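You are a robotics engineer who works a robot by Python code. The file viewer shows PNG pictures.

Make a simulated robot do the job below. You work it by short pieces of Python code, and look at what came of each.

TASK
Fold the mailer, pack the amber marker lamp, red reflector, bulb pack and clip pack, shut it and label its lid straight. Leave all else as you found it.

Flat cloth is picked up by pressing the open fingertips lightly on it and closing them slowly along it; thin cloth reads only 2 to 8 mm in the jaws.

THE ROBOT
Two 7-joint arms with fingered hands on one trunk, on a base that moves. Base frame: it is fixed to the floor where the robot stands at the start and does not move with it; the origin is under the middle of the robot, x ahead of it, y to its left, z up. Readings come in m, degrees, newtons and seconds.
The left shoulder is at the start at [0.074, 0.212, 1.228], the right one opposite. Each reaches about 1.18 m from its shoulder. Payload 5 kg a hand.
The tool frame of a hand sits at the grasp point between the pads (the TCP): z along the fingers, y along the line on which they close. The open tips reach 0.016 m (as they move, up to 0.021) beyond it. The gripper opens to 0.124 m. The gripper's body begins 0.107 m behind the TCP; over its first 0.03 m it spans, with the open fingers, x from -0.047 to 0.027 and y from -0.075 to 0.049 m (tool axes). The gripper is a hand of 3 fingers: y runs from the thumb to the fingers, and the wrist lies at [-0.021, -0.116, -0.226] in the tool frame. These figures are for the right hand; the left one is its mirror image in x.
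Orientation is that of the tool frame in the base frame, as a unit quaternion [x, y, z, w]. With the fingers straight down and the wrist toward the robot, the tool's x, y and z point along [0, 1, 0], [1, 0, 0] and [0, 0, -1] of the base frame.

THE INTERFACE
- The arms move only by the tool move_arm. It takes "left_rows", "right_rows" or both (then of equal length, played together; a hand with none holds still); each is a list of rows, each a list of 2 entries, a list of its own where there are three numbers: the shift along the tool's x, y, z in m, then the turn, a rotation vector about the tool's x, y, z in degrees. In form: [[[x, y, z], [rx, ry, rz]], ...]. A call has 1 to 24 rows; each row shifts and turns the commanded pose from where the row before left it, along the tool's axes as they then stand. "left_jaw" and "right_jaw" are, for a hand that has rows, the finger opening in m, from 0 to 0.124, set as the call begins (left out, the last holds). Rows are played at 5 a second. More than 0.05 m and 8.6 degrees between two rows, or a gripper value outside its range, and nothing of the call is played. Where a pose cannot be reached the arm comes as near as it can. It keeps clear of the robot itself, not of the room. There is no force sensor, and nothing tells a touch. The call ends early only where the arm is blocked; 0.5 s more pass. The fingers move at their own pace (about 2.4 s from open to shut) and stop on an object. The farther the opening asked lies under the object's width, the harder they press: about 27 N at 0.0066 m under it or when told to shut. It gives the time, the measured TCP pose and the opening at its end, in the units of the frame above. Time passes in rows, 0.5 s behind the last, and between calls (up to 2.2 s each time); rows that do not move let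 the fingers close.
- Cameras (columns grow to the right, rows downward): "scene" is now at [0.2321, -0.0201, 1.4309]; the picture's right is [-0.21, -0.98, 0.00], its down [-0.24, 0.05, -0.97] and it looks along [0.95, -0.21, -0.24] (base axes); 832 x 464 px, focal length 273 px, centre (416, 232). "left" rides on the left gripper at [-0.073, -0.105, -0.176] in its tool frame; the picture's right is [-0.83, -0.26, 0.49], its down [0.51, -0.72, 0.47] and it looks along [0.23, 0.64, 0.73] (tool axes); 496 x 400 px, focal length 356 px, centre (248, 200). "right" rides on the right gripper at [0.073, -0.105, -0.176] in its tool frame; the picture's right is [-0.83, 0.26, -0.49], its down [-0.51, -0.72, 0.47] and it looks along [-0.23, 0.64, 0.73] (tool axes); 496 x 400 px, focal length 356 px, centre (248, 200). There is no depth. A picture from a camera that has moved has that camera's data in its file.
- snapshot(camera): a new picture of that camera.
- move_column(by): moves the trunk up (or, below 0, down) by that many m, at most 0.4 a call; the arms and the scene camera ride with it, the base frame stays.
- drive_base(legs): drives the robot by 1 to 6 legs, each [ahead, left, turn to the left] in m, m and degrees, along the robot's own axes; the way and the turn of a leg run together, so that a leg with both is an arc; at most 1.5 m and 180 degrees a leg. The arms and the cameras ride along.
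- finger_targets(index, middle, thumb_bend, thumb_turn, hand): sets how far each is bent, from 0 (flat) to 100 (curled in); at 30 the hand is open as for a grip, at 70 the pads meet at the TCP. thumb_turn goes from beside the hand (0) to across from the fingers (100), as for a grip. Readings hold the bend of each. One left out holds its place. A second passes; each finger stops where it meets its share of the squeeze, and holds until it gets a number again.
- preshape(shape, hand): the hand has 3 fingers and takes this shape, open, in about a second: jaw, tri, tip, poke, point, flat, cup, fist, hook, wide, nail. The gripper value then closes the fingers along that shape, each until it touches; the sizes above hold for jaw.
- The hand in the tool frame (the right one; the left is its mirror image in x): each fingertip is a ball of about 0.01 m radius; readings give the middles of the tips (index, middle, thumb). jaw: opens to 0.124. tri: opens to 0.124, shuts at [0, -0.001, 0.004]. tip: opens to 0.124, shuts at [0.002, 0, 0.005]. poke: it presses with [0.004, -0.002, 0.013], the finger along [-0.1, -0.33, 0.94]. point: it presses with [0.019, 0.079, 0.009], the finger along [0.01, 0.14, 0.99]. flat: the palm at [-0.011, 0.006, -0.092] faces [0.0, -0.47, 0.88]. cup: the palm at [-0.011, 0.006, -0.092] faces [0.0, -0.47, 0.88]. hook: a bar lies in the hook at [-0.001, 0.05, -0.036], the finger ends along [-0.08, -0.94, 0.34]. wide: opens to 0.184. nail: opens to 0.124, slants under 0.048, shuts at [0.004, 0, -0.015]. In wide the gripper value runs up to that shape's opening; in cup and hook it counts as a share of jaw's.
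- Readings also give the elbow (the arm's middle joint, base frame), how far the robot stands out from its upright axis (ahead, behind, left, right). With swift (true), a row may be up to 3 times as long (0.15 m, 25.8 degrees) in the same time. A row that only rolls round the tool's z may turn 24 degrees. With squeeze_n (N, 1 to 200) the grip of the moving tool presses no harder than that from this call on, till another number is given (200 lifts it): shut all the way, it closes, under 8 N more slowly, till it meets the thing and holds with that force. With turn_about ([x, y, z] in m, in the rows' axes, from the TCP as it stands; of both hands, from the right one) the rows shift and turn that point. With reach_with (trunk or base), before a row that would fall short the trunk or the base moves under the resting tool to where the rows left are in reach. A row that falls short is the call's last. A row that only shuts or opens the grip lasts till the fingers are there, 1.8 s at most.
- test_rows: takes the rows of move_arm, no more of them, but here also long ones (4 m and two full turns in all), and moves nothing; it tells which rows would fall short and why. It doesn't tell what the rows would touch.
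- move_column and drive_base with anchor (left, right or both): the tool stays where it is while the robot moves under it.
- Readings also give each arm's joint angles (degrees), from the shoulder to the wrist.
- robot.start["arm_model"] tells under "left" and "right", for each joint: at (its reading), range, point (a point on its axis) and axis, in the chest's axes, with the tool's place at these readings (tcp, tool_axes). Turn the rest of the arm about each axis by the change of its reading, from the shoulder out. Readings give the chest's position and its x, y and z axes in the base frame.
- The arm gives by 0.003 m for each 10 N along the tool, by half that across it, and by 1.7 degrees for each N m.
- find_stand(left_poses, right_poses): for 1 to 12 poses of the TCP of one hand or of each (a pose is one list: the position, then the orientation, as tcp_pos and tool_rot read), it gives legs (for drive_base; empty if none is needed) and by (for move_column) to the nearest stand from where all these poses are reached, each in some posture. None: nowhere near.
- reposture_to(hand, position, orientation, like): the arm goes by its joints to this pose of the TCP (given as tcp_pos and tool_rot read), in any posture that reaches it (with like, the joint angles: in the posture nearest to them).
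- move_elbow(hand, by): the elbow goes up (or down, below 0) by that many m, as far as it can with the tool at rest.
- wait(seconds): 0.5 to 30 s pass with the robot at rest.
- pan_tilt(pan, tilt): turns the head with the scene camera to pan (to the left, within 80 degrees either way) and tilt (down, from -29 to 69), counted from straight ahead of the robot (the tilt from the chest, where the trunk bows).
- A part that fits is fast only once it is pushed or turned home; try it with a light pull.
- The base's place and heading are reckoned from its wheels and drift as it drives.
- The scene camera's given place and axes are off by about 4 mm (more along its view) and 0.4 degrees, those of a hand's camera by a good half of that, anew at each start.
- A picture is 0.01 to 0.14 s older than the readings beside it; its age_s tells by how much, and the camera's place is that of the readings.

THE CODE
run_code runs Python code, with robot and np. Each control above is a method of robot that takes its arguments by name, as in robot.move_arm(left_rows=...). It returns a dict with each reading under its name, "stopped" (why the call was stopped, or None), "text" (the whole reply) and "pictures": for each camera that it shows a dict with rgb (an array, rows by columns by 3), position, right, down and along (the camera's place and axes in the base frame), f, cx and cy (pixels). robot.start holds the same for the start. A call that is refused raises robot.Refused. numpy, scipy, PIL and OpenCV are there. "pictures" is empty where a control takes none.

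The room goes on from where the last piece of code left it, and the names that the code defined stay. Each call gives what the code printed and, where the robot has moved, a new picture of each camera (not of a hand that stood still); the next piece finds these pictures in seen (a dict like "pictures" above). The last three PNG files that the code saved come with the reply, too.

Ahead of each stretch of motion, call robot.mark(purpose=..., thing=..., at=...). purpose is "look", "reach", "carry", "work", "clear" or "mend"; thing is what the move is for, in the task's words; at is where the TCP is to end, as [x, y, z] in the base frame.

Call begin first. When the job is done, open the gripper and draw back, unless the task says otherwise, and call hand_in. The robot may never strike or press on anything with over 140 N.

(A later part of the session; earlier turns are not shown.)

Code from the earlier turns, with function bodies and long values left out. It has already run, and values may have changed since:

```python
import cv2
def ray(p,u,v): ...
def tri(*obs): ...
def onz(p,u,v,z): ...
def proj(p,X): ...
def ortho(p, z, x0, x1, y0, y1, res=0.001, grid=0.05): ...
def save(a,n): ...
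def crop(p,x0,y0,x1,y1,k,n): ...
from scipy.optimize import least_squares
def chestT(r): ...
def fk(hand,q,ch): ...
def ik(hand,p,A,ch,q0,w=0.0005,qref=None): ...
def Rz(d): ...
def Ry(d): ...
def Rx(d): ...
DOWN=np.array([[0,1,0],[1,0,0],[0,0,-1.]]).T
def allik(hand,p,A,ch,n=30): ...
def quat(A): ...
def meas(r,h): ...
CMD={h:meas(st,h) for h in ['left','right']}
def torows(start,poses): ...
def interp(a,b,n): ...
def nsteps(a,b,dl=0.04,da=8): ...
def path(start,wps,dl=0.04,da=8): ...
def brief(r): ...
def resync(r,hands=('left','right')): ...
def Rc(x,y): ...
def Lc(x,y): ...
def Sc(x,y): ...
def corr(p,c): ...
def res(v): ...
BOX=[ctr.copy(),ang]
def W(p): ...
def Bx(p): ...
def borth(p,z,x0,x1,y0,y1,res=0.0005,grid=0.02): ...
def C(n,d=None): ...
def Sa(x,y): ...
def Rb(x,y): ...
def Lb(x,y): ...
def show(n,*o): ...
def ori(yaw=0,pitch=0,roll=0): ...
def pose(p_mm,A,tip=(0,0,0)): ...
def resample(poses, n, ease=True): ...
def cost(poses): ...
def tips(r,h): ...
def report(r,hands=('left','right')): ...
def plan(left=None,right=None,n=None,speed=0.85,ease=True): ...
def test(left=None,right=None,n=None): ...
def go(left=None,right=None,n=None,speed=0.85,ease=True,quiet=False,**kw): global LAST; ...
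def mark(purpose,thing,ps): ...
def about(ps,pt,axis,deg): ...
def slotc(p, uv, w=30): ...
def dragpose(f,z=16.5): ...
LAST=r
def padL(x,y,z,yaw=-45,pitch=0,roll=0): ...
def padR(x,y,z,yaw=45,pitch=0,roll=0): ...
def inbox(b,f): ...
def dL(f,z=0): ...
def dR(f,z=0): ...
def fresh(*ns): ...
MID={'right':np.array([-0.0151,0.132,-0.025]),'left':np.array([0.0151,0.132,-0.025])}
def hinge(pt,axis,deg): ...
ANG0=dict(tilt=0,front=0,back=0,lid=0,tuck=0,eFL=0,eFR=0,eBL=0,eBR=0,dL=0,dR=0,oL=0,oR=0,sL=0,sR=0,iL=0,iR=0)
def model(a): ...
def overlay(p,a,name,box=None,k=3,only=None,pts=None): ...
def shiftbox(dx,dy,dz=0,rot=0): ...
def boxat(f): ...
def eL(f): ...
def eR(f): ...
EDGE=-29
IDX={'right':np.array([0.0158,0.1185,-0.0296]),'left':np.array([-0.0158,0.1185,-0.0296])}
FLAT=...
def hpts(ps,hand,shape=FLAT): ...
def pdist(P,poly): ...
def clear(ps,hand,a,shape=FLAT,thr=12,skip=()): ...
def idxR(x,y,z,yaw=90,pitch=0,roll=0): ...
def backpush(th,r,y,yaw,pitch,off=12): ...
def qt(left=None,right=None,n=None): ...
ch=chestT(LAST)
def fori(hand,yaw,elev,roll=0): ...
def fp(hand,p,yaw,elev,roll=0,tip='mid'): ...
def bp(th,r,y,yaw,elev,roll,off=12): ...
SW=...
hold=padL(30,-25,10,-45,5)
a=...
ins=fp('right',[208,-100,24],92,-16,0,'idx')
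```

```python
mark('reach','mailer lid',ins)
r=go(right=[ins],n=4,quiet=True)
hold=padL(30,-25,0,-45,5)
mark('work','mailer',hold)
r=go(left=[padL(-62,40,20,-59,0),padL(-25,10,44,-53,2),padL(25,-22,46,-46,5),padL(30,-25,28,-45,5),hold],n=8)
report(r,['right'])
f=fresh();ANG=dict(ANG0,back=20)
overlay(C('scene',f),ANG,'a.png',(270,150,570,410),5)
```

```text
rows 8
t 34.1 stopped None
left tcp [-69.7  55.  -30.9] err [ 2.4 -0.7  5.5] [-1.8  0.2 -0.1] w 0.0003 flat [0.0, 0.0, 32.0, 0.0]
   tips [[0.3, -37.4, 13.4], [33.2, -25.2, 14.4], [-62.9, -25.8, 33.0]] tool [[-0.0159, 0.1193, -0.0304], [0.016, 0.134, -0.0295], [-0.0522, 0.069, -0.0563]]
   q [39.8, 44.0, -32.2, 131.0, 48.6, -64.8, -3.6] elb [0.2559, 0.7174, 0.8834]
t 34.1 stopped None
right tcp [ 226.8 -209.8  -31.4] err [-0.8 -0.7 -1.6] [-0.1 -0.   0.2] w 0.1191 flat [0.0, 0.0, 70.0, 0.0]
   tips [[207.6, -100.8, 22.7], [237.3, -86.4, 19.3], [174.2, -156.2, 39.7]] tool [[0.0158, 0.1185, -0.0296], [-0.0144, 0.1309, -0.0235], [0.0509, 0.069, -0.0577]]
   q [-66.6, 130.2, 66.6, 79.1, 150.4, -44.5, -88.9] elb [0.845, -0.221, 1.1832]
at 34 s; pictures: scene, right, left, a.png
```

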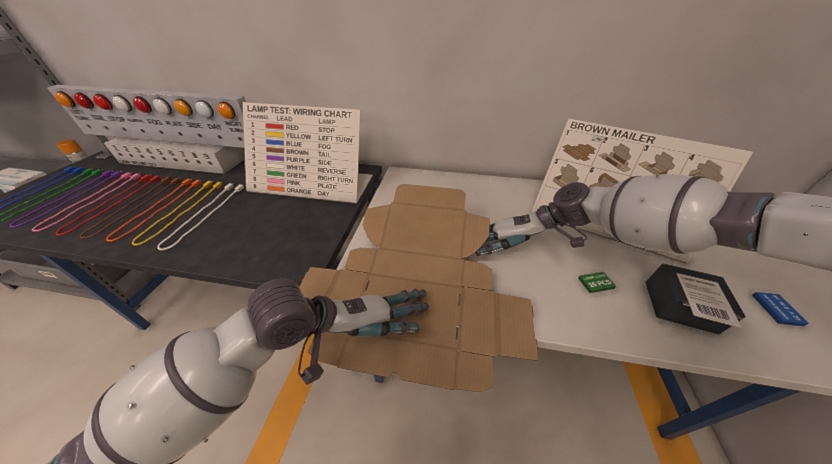

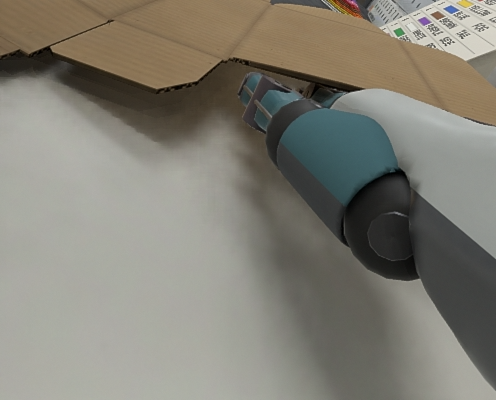

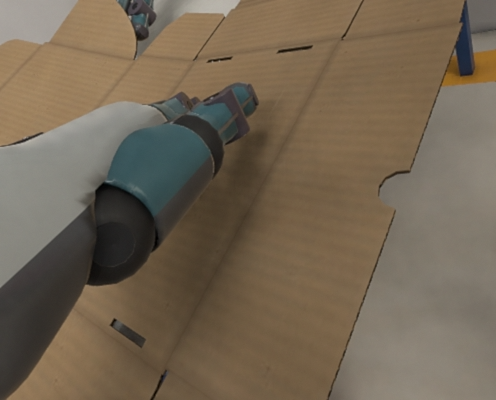

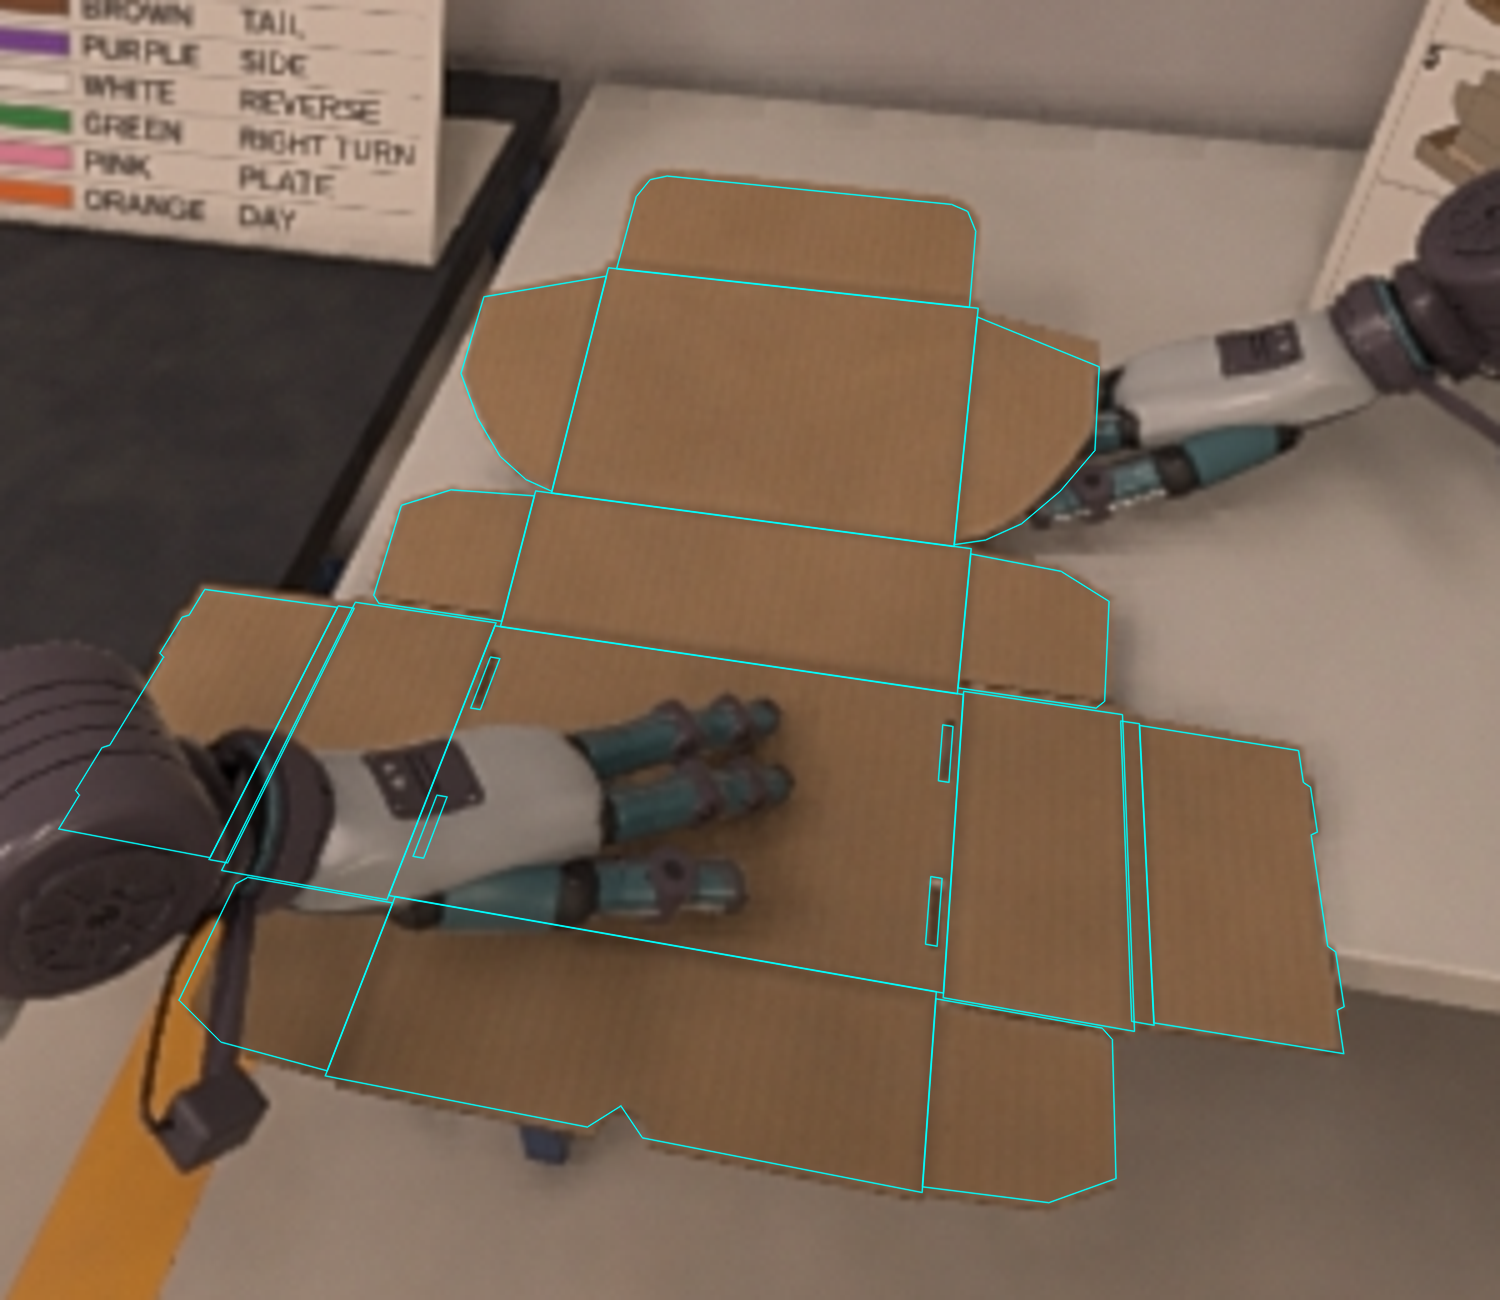

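```python
hold=padL(30,-25,-8,-45,5)
SW[-1]=(116,94,-100,104,-18,50)
sw=[bp(*s_) for s_ in SW]
mark('work','mailer back wall',sw[-1])
r=go(left=[hold],right=sw[:1],n=3,quiet=True);report(r,['left'])
r=go(right=sw[1:],n=12)
report(r,['left'])
f=fresh();ANG=dict(ANG0,back=116)
overlay(C('scene',f),ANG,'a.png',(270,150,570,410),5)
overlay(C('left',f),ANG,'b.png');overlay(C('right',f),ANG,'c.png')
```

```text
t 35.2 stopped None
left tcp [-69.5  54.3 -37.1] err [ 2.7 -1.5  7.3] [-3.2  0.3 -0.2] w 0.0003 flat [0.0, 0.0, 32.0, 0.0]
   tips [[-1.4, -39.1, 10.3], [31.8, -26.3, 10.0], [-63.7, -25.5, 28.2]] tool [[-0.018, 0.1197, -0.0308], [0.0145, 0.134, -0.0283], [-0.0522, 0.069, -0.0563]]
   q [38.7, 44.2, -31.9, 130.7, 48.4, -62.5, -4.5] elb [0.2471, 0.7178, 0.881]
rows 12
t 38.2 stopped None
right tcp [ 139.5 -177.6   81.6] err [-1.7  0.5  2.4] [ 0.2 -0.   0.5] w 0.1189 flat [0.0, 0.0, 70.0, 0.0]
   tips [[43.8, -99.1, 93.5], [59.4, -74.5, 110.7], [37.0, -164.6, 85.4]] tool [[0.0164, 0.1191, -0.0314], [-0.0144, 0.1309, -0.0235], [0.0509, 0.069, -0.0577]]
   q [-56.9, 114.0, 64.1, 113.0, 138.2, -23.8, -125.0] elb [0.7723, -0.335, 1.2277]
t 38.2 stopped None
left tcp [-69.4  54.  -35. ] err [ 2.7 -1.7  9.4] [-3.8  0.6  0.2] w 0.1188 flat [0.0, 0.0, 32.0, 0.0]
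   tips [[-2.3, -36.5, 12.2], [29.9, -24.9, 8.9], [-64.9, -25.5, 30.7]] tool [[-0.0158, 0.1174, -0.0297], [0.0152, 0.1312, -0.0239], [-0.0522, 0.069, -0.0563]]
   q [38.7, 44.3, -31.7, 131.0, 48.5, -62.0, -4.8] elb [0.2455, 0.7183, 0.8791]
at 38 s; pictures: scene, right, left, a.png, b.png, c.png
```

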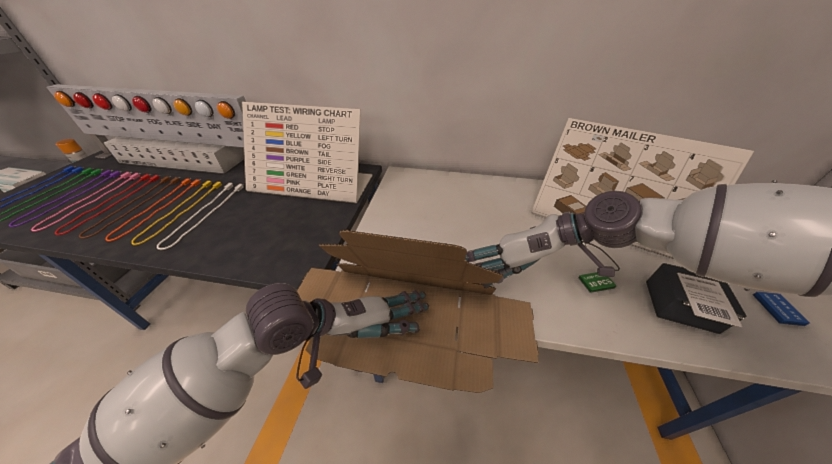

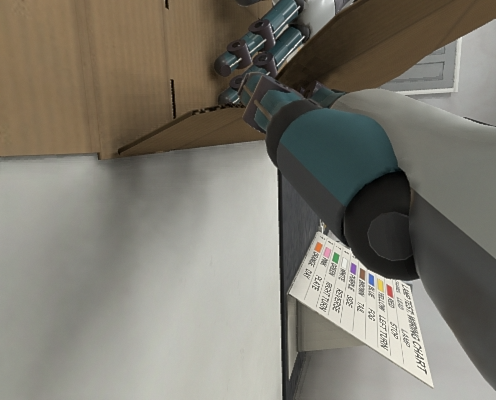

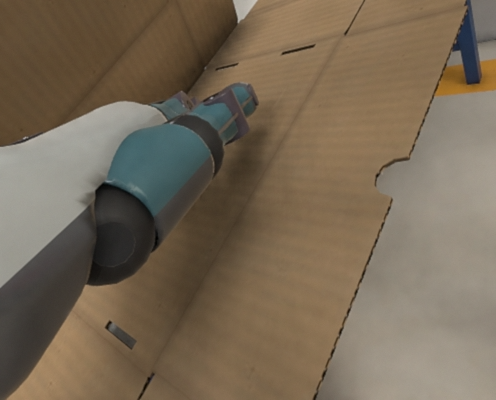

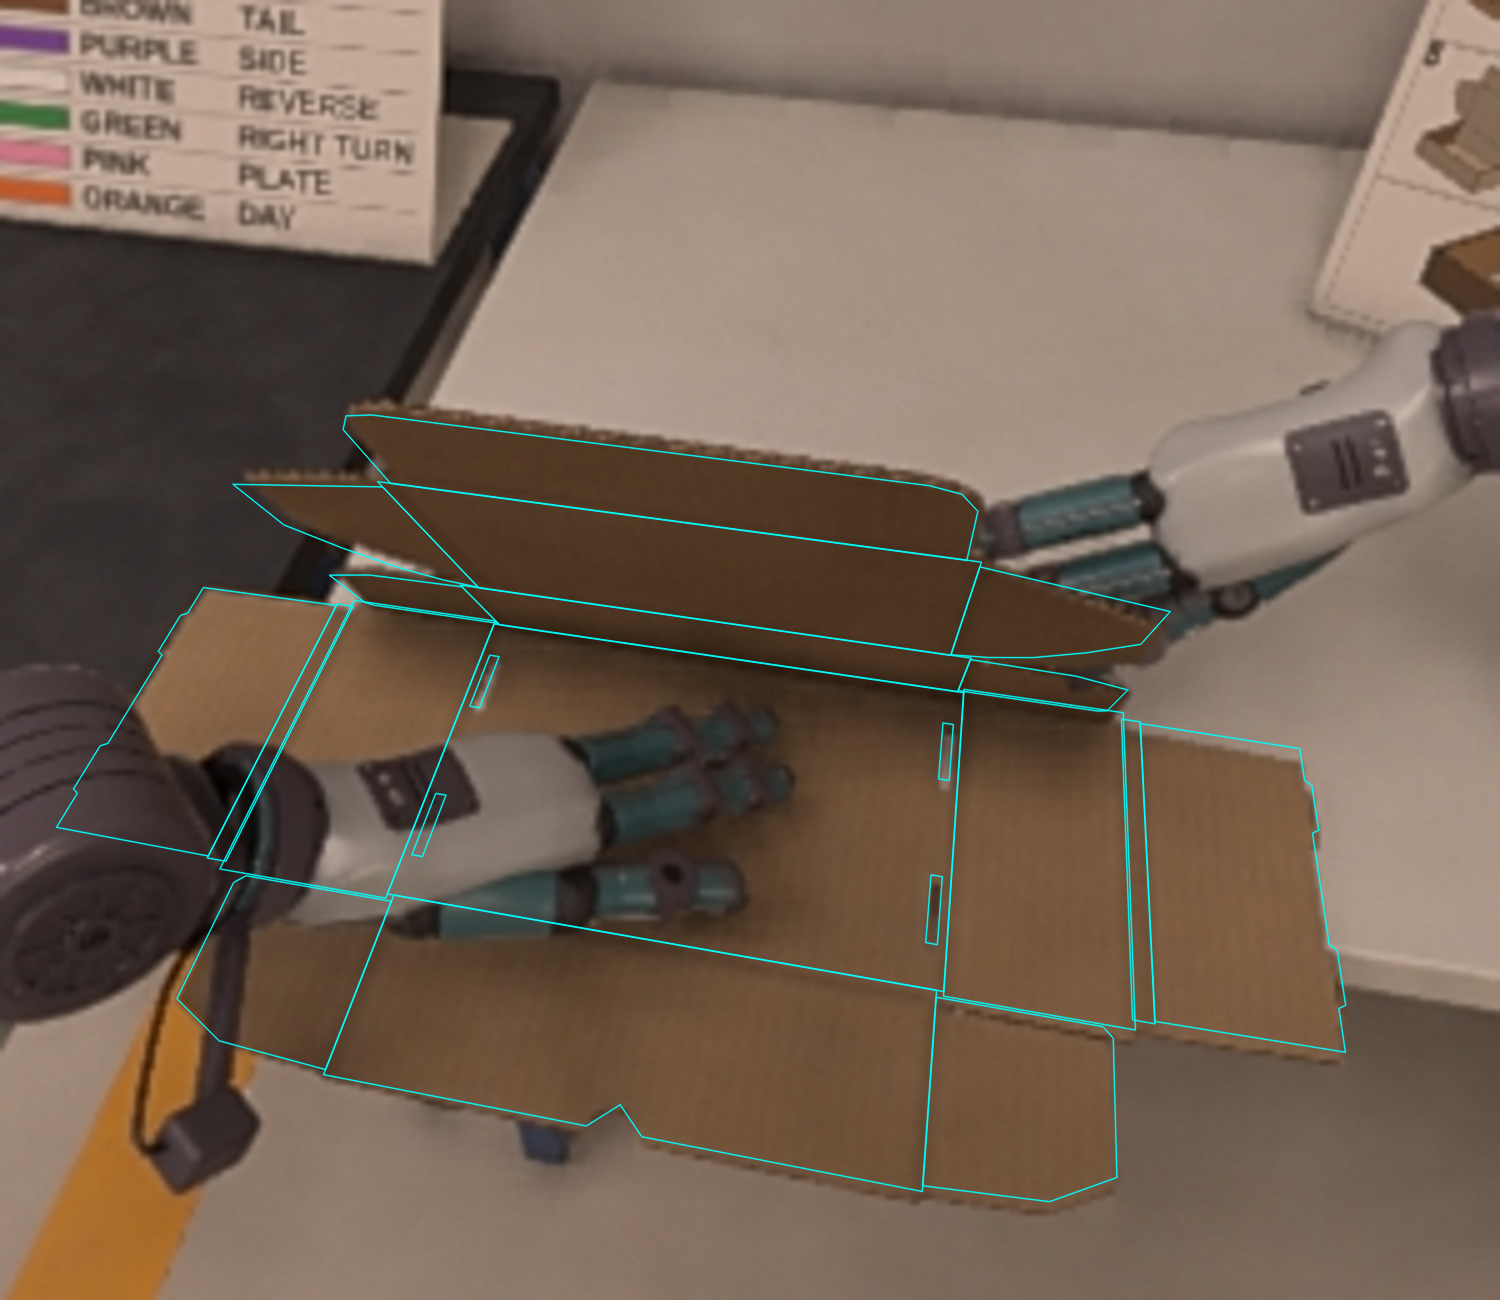

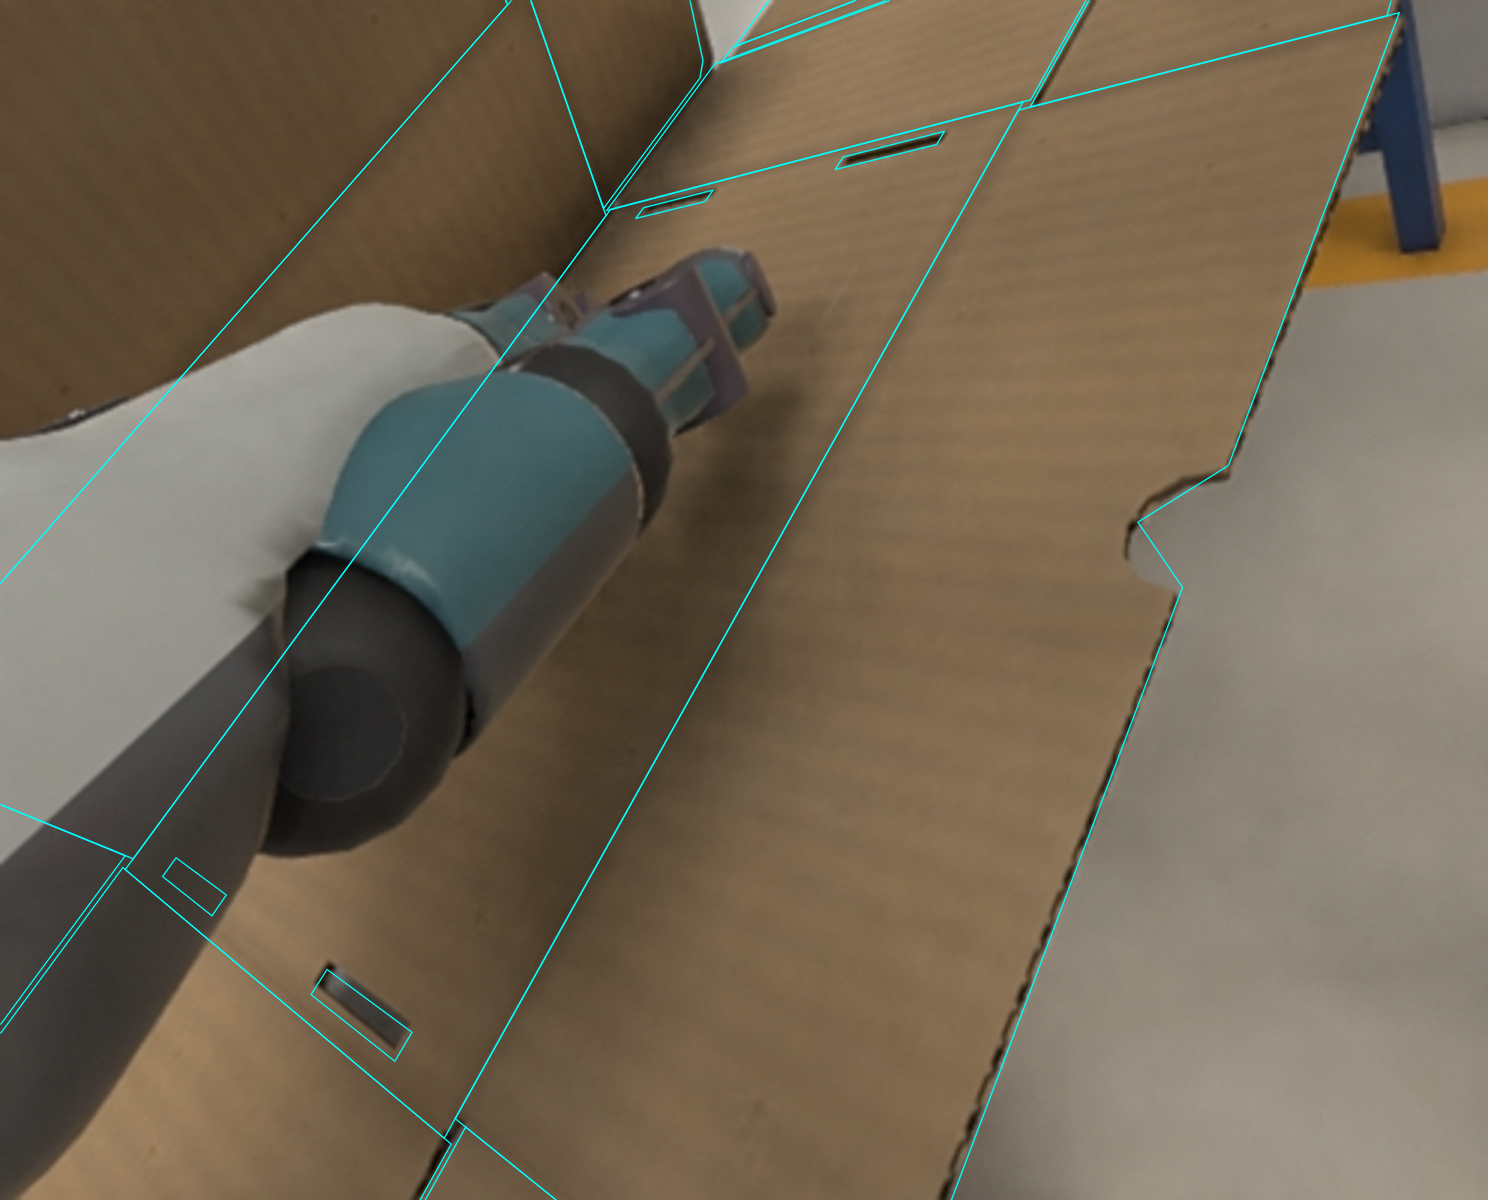

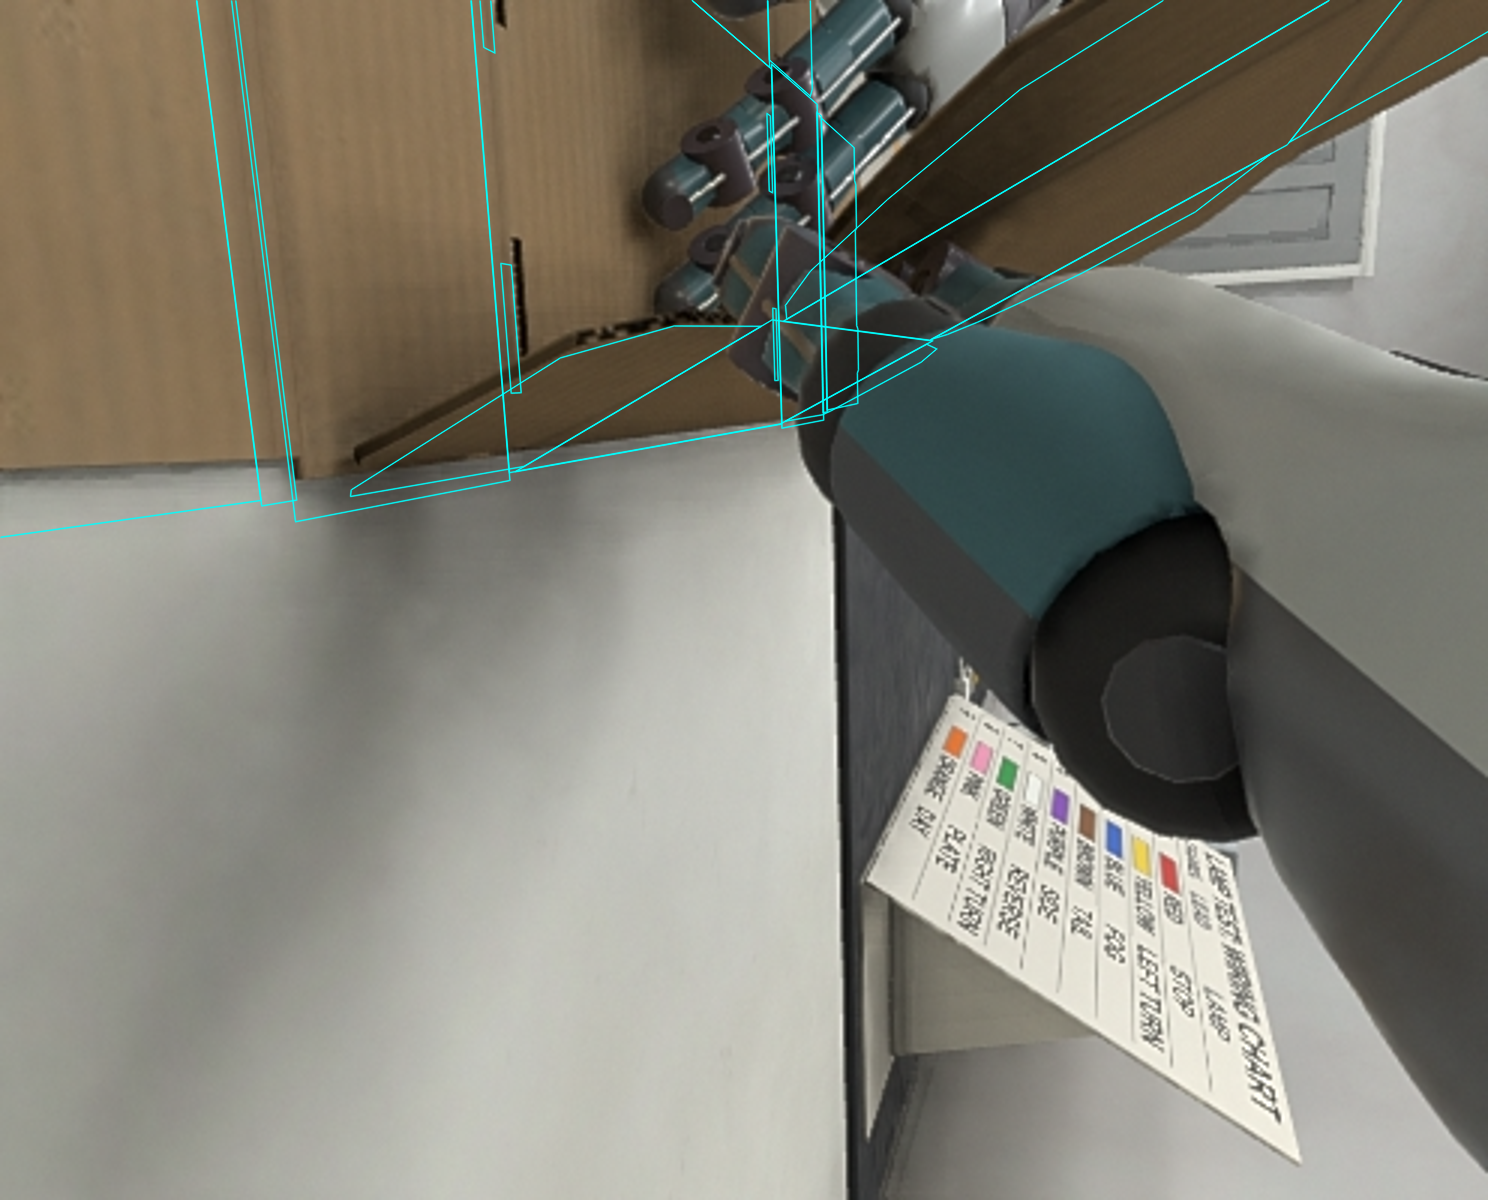

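```python
shiftbox(-2,0,0,-1.2)
p=bp(74,106,-108,103,-18,45)
mark('clear','mailer back wall',p)
r=go(right=[bp(95,100,-102,104,-18,50),p],n=5)
f=fresh();ANG=dict(ANG0,back=90)
overlay(C('scene',f),ANG,'a.png',(270,130,570,410),5)
overlay(C('left',f),ANG,'b.png');overlay(C('right',f),ANG,'c.png')
```

```text
rows 5
t 39.8 stopped None
right tcp [ 207.2 -190.4   81. ] err [-0.5  0.1 -1.1] [-0.1 -0.2  0.2] w 0.1189 flat [0.0, 0.0, 70.0, 0.0]
   tips [[115.6, -108.3, 98.8], [133.3, -84.0, 114.3], [105.9, -173.6, 92.4]] tool [[0.0164, 0.1191, -0.0314], [-0.0144, 0.1309, -0.0235], [0.0509, 0.069, -0.0577]]
   q [-57.7, 117.6, 66.5, 103.1, 142.6, -29.8, -123.6] elb [0.7869, -0.3096, 1.229]
at 40 s; pictures: scene, right, a.png, b.png, c.png
```

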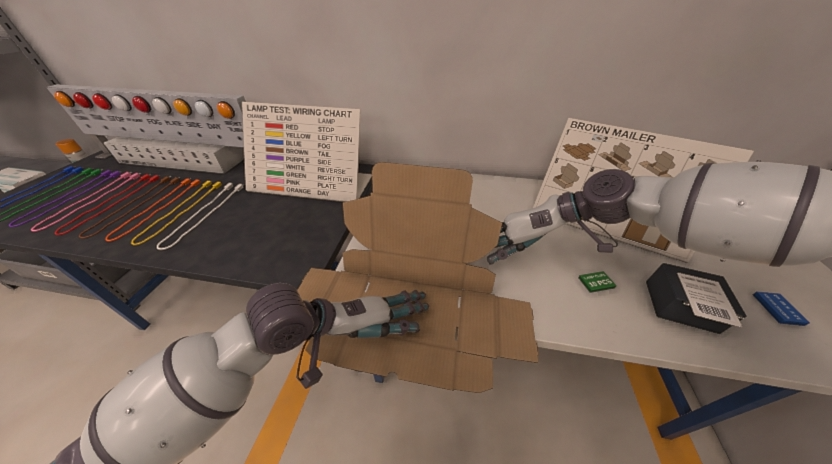

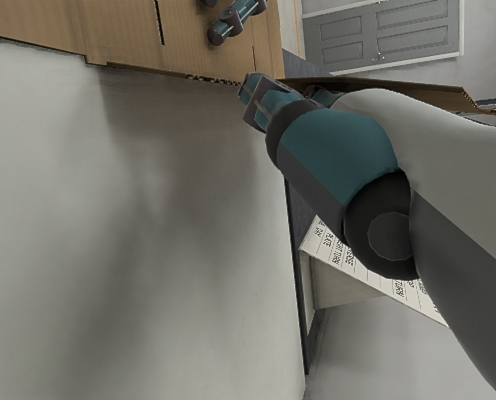

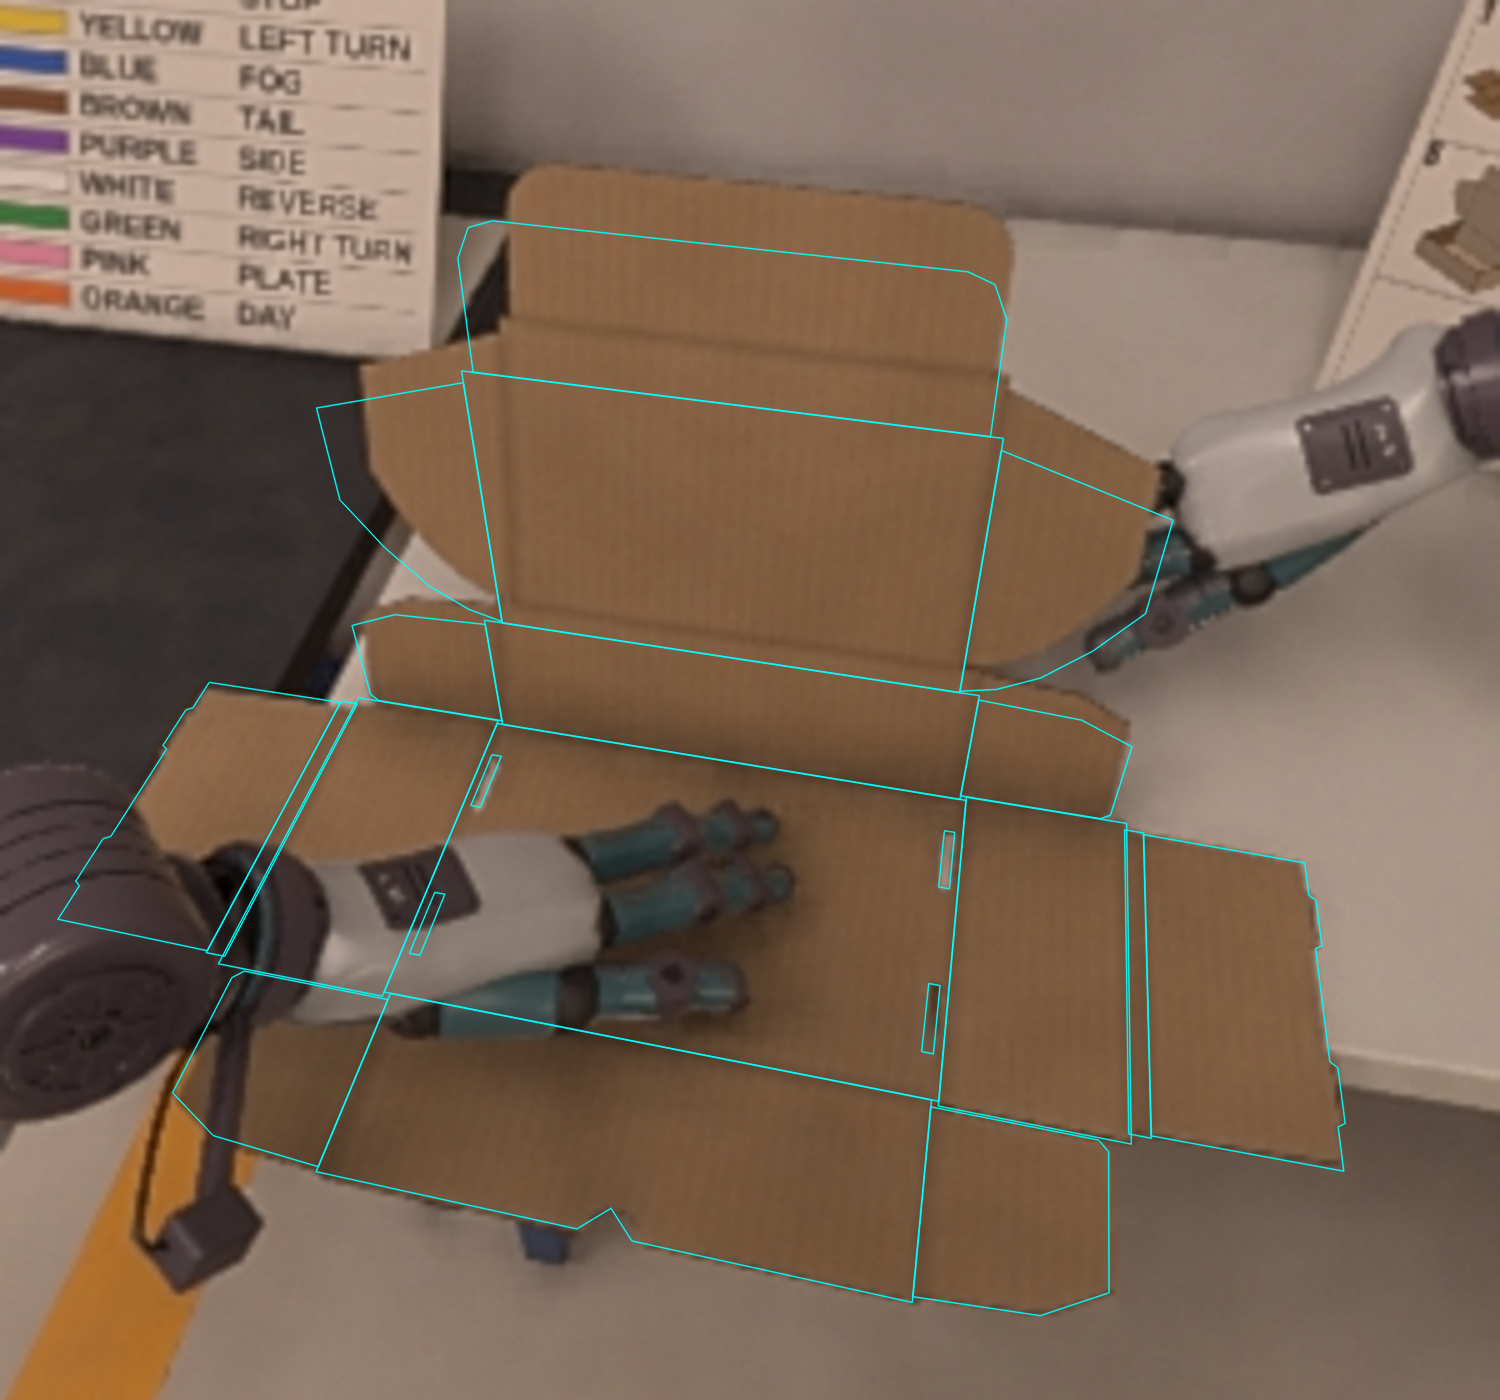

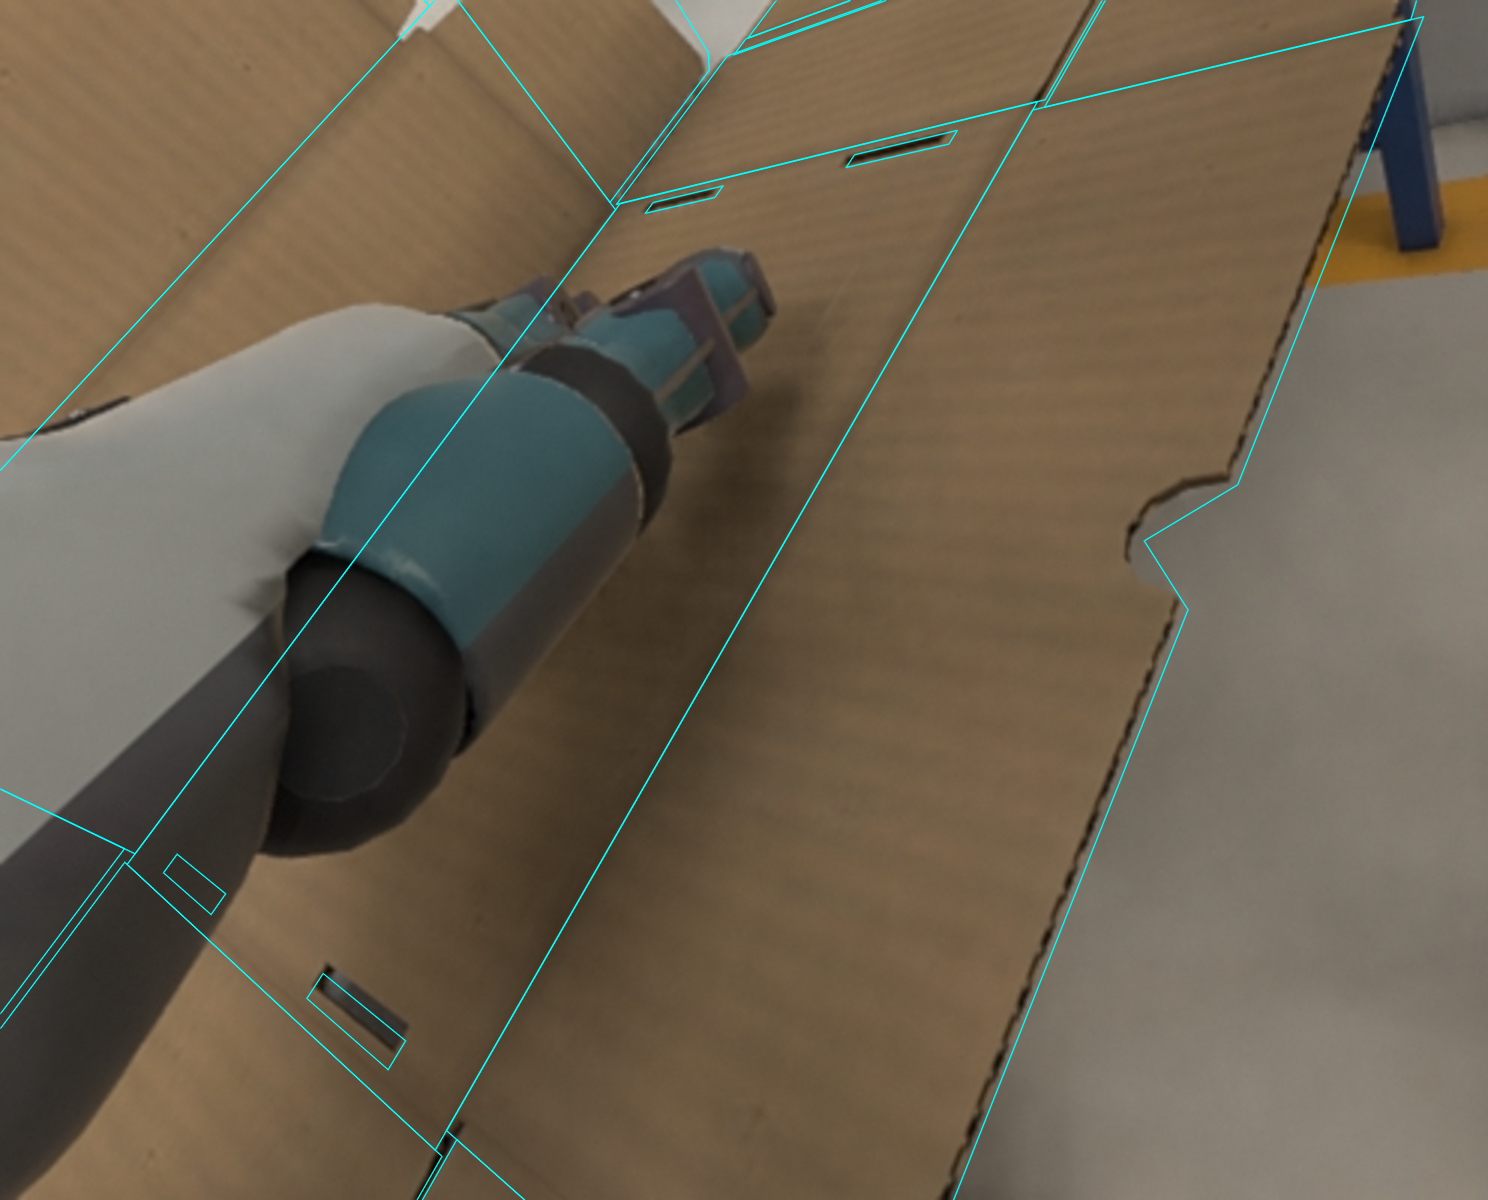

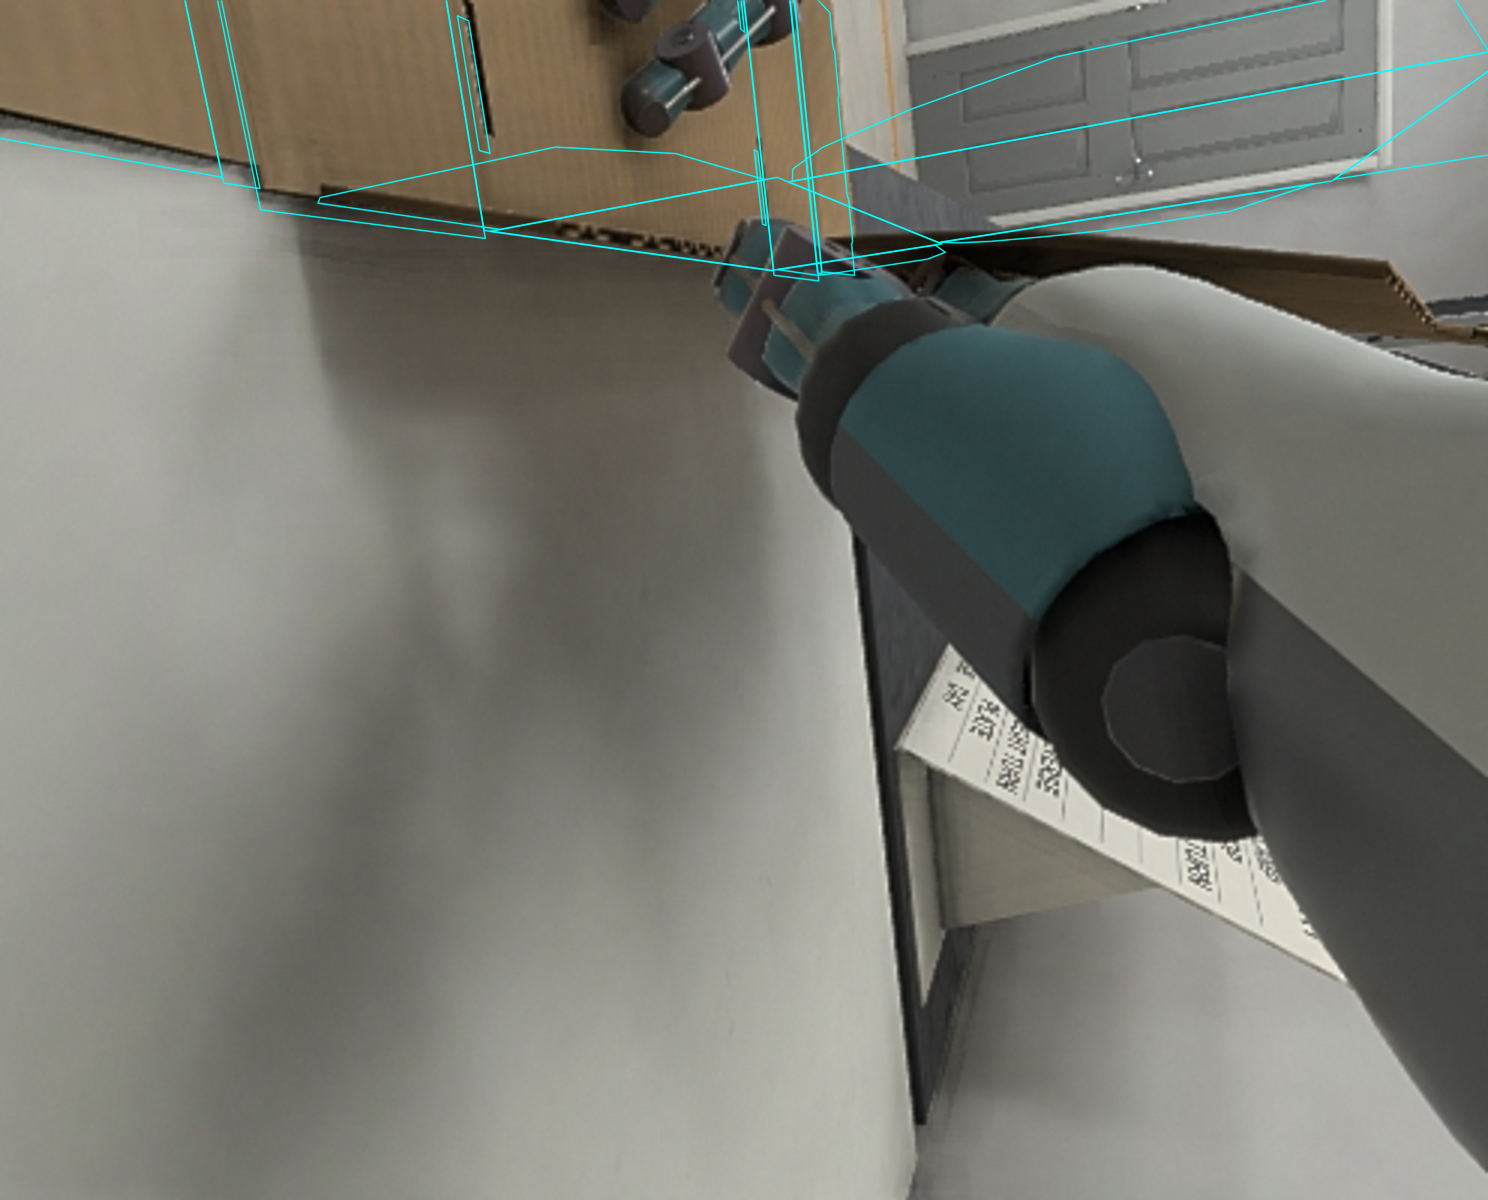

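```python
F6=f
def fitang(obs,free,a0,boxfree=False,verbose=True):
    # obs: (camera, u, v, panel, vertex index)
    b0=[BOX[0].copy(),BOX[1]]
    def setup(x):
        a=dict(a0);a.update(zip(free,x[:len(free)]));b=b0
        if boxfree: b=[b0[0]+Rz(b0[1])@np.array([x[-3],x[-2],0])/1000,b0[1]+x[-1]]
        return a,b
    def res(x):
        a,b=setup(x);M=model(a);o=[]
        for p,u,v,n,i in obs: o+=list(proj(p,b[0]+Rz(b[1])@M[n][i]/1000)-[u,v])
        return np.r_[o,0.002*(x-x0)]
    x0=np.array([a0[k] for k in free]+([0,0,0] if boxfree else []),float)
    s=least_squares(res,x0,diff_step=None)
    a,b=setup(s.x)
    if verbose: print(dict(zip(list(free)+(['dx','dy','rot'] if boxfree else []),s.x.round(1))),'res',s.fun[:2*len(obs)].round(1))
    return a,b
sc=C('scene',f)
def so(x,y,n,i,x0=270,y0=130,k=5,p=None): return (p or sc,x0+x/k,y0+y/k,n,i)
a,b=fitang([so(503,318,'lid',1),so(1010,378,'lid',2),so(360,366,'dL',5),so(1130,722,'eBR',3),so(368,612,'eBL',3)],['back','lid'],dict(ANG0,back=75))
overlay(C('right',f),a,'c.png',(100,0,496,200),4,only=['back','lid','dR','eBR','tuck'])
```

```text
{'back': np.float64(75.2), 'lid': np.float64(4.5)} res [-0.7 -0.2 -0.5 -0.2 -0.7 -1.1  0.   0.3 -0.7 -1.2]
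at 40 s; pictures: c.png
```

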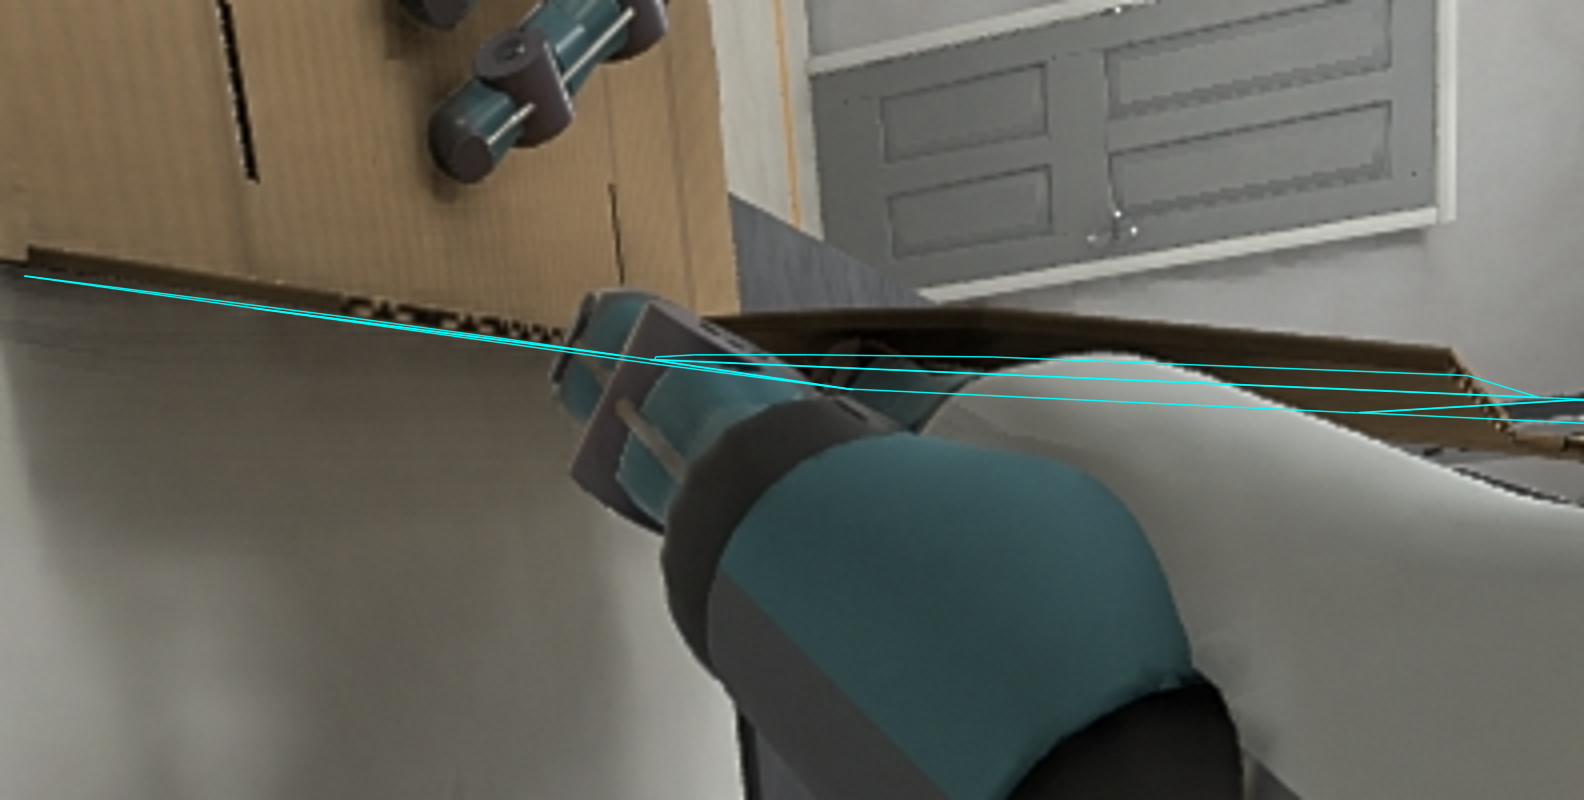

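```python
p=bp(55,112,-108,100,-16,38)
mark('look','mailer back wall',p)
r=go(right=[p],n=3)
f=fresh();sc=C('scene',f)
overlay(sc,a,'a.png',(270,130,570,410),5)
```

```text
rows 3
t 41.1 stopped None
right tcp [ 228.9 -200.4   57.1] err [-1.8 -2.6 -0. ] [-0.1 -0.2 -0.2] w 0.1189 flat [0.0, 0.0, 70.0, 0.0]
   tips [[147.2, -111.3, 85.9], [168.6, -88.6, 99.2], [131.4, -175.5, 80.6]] tool [[0.0164, 0.1191, -0.0314], [-0.0144, 0.1309, -0.0235], [0.0509, 0.069, -0.0577]]
   q [-59.7, 120.0, 66.7, 97.3, 146.4, -31.5, -120.2] elb [0.8049, -0.2959, 1.2192]
at 41 s; pictures: scene, right, a.png
```

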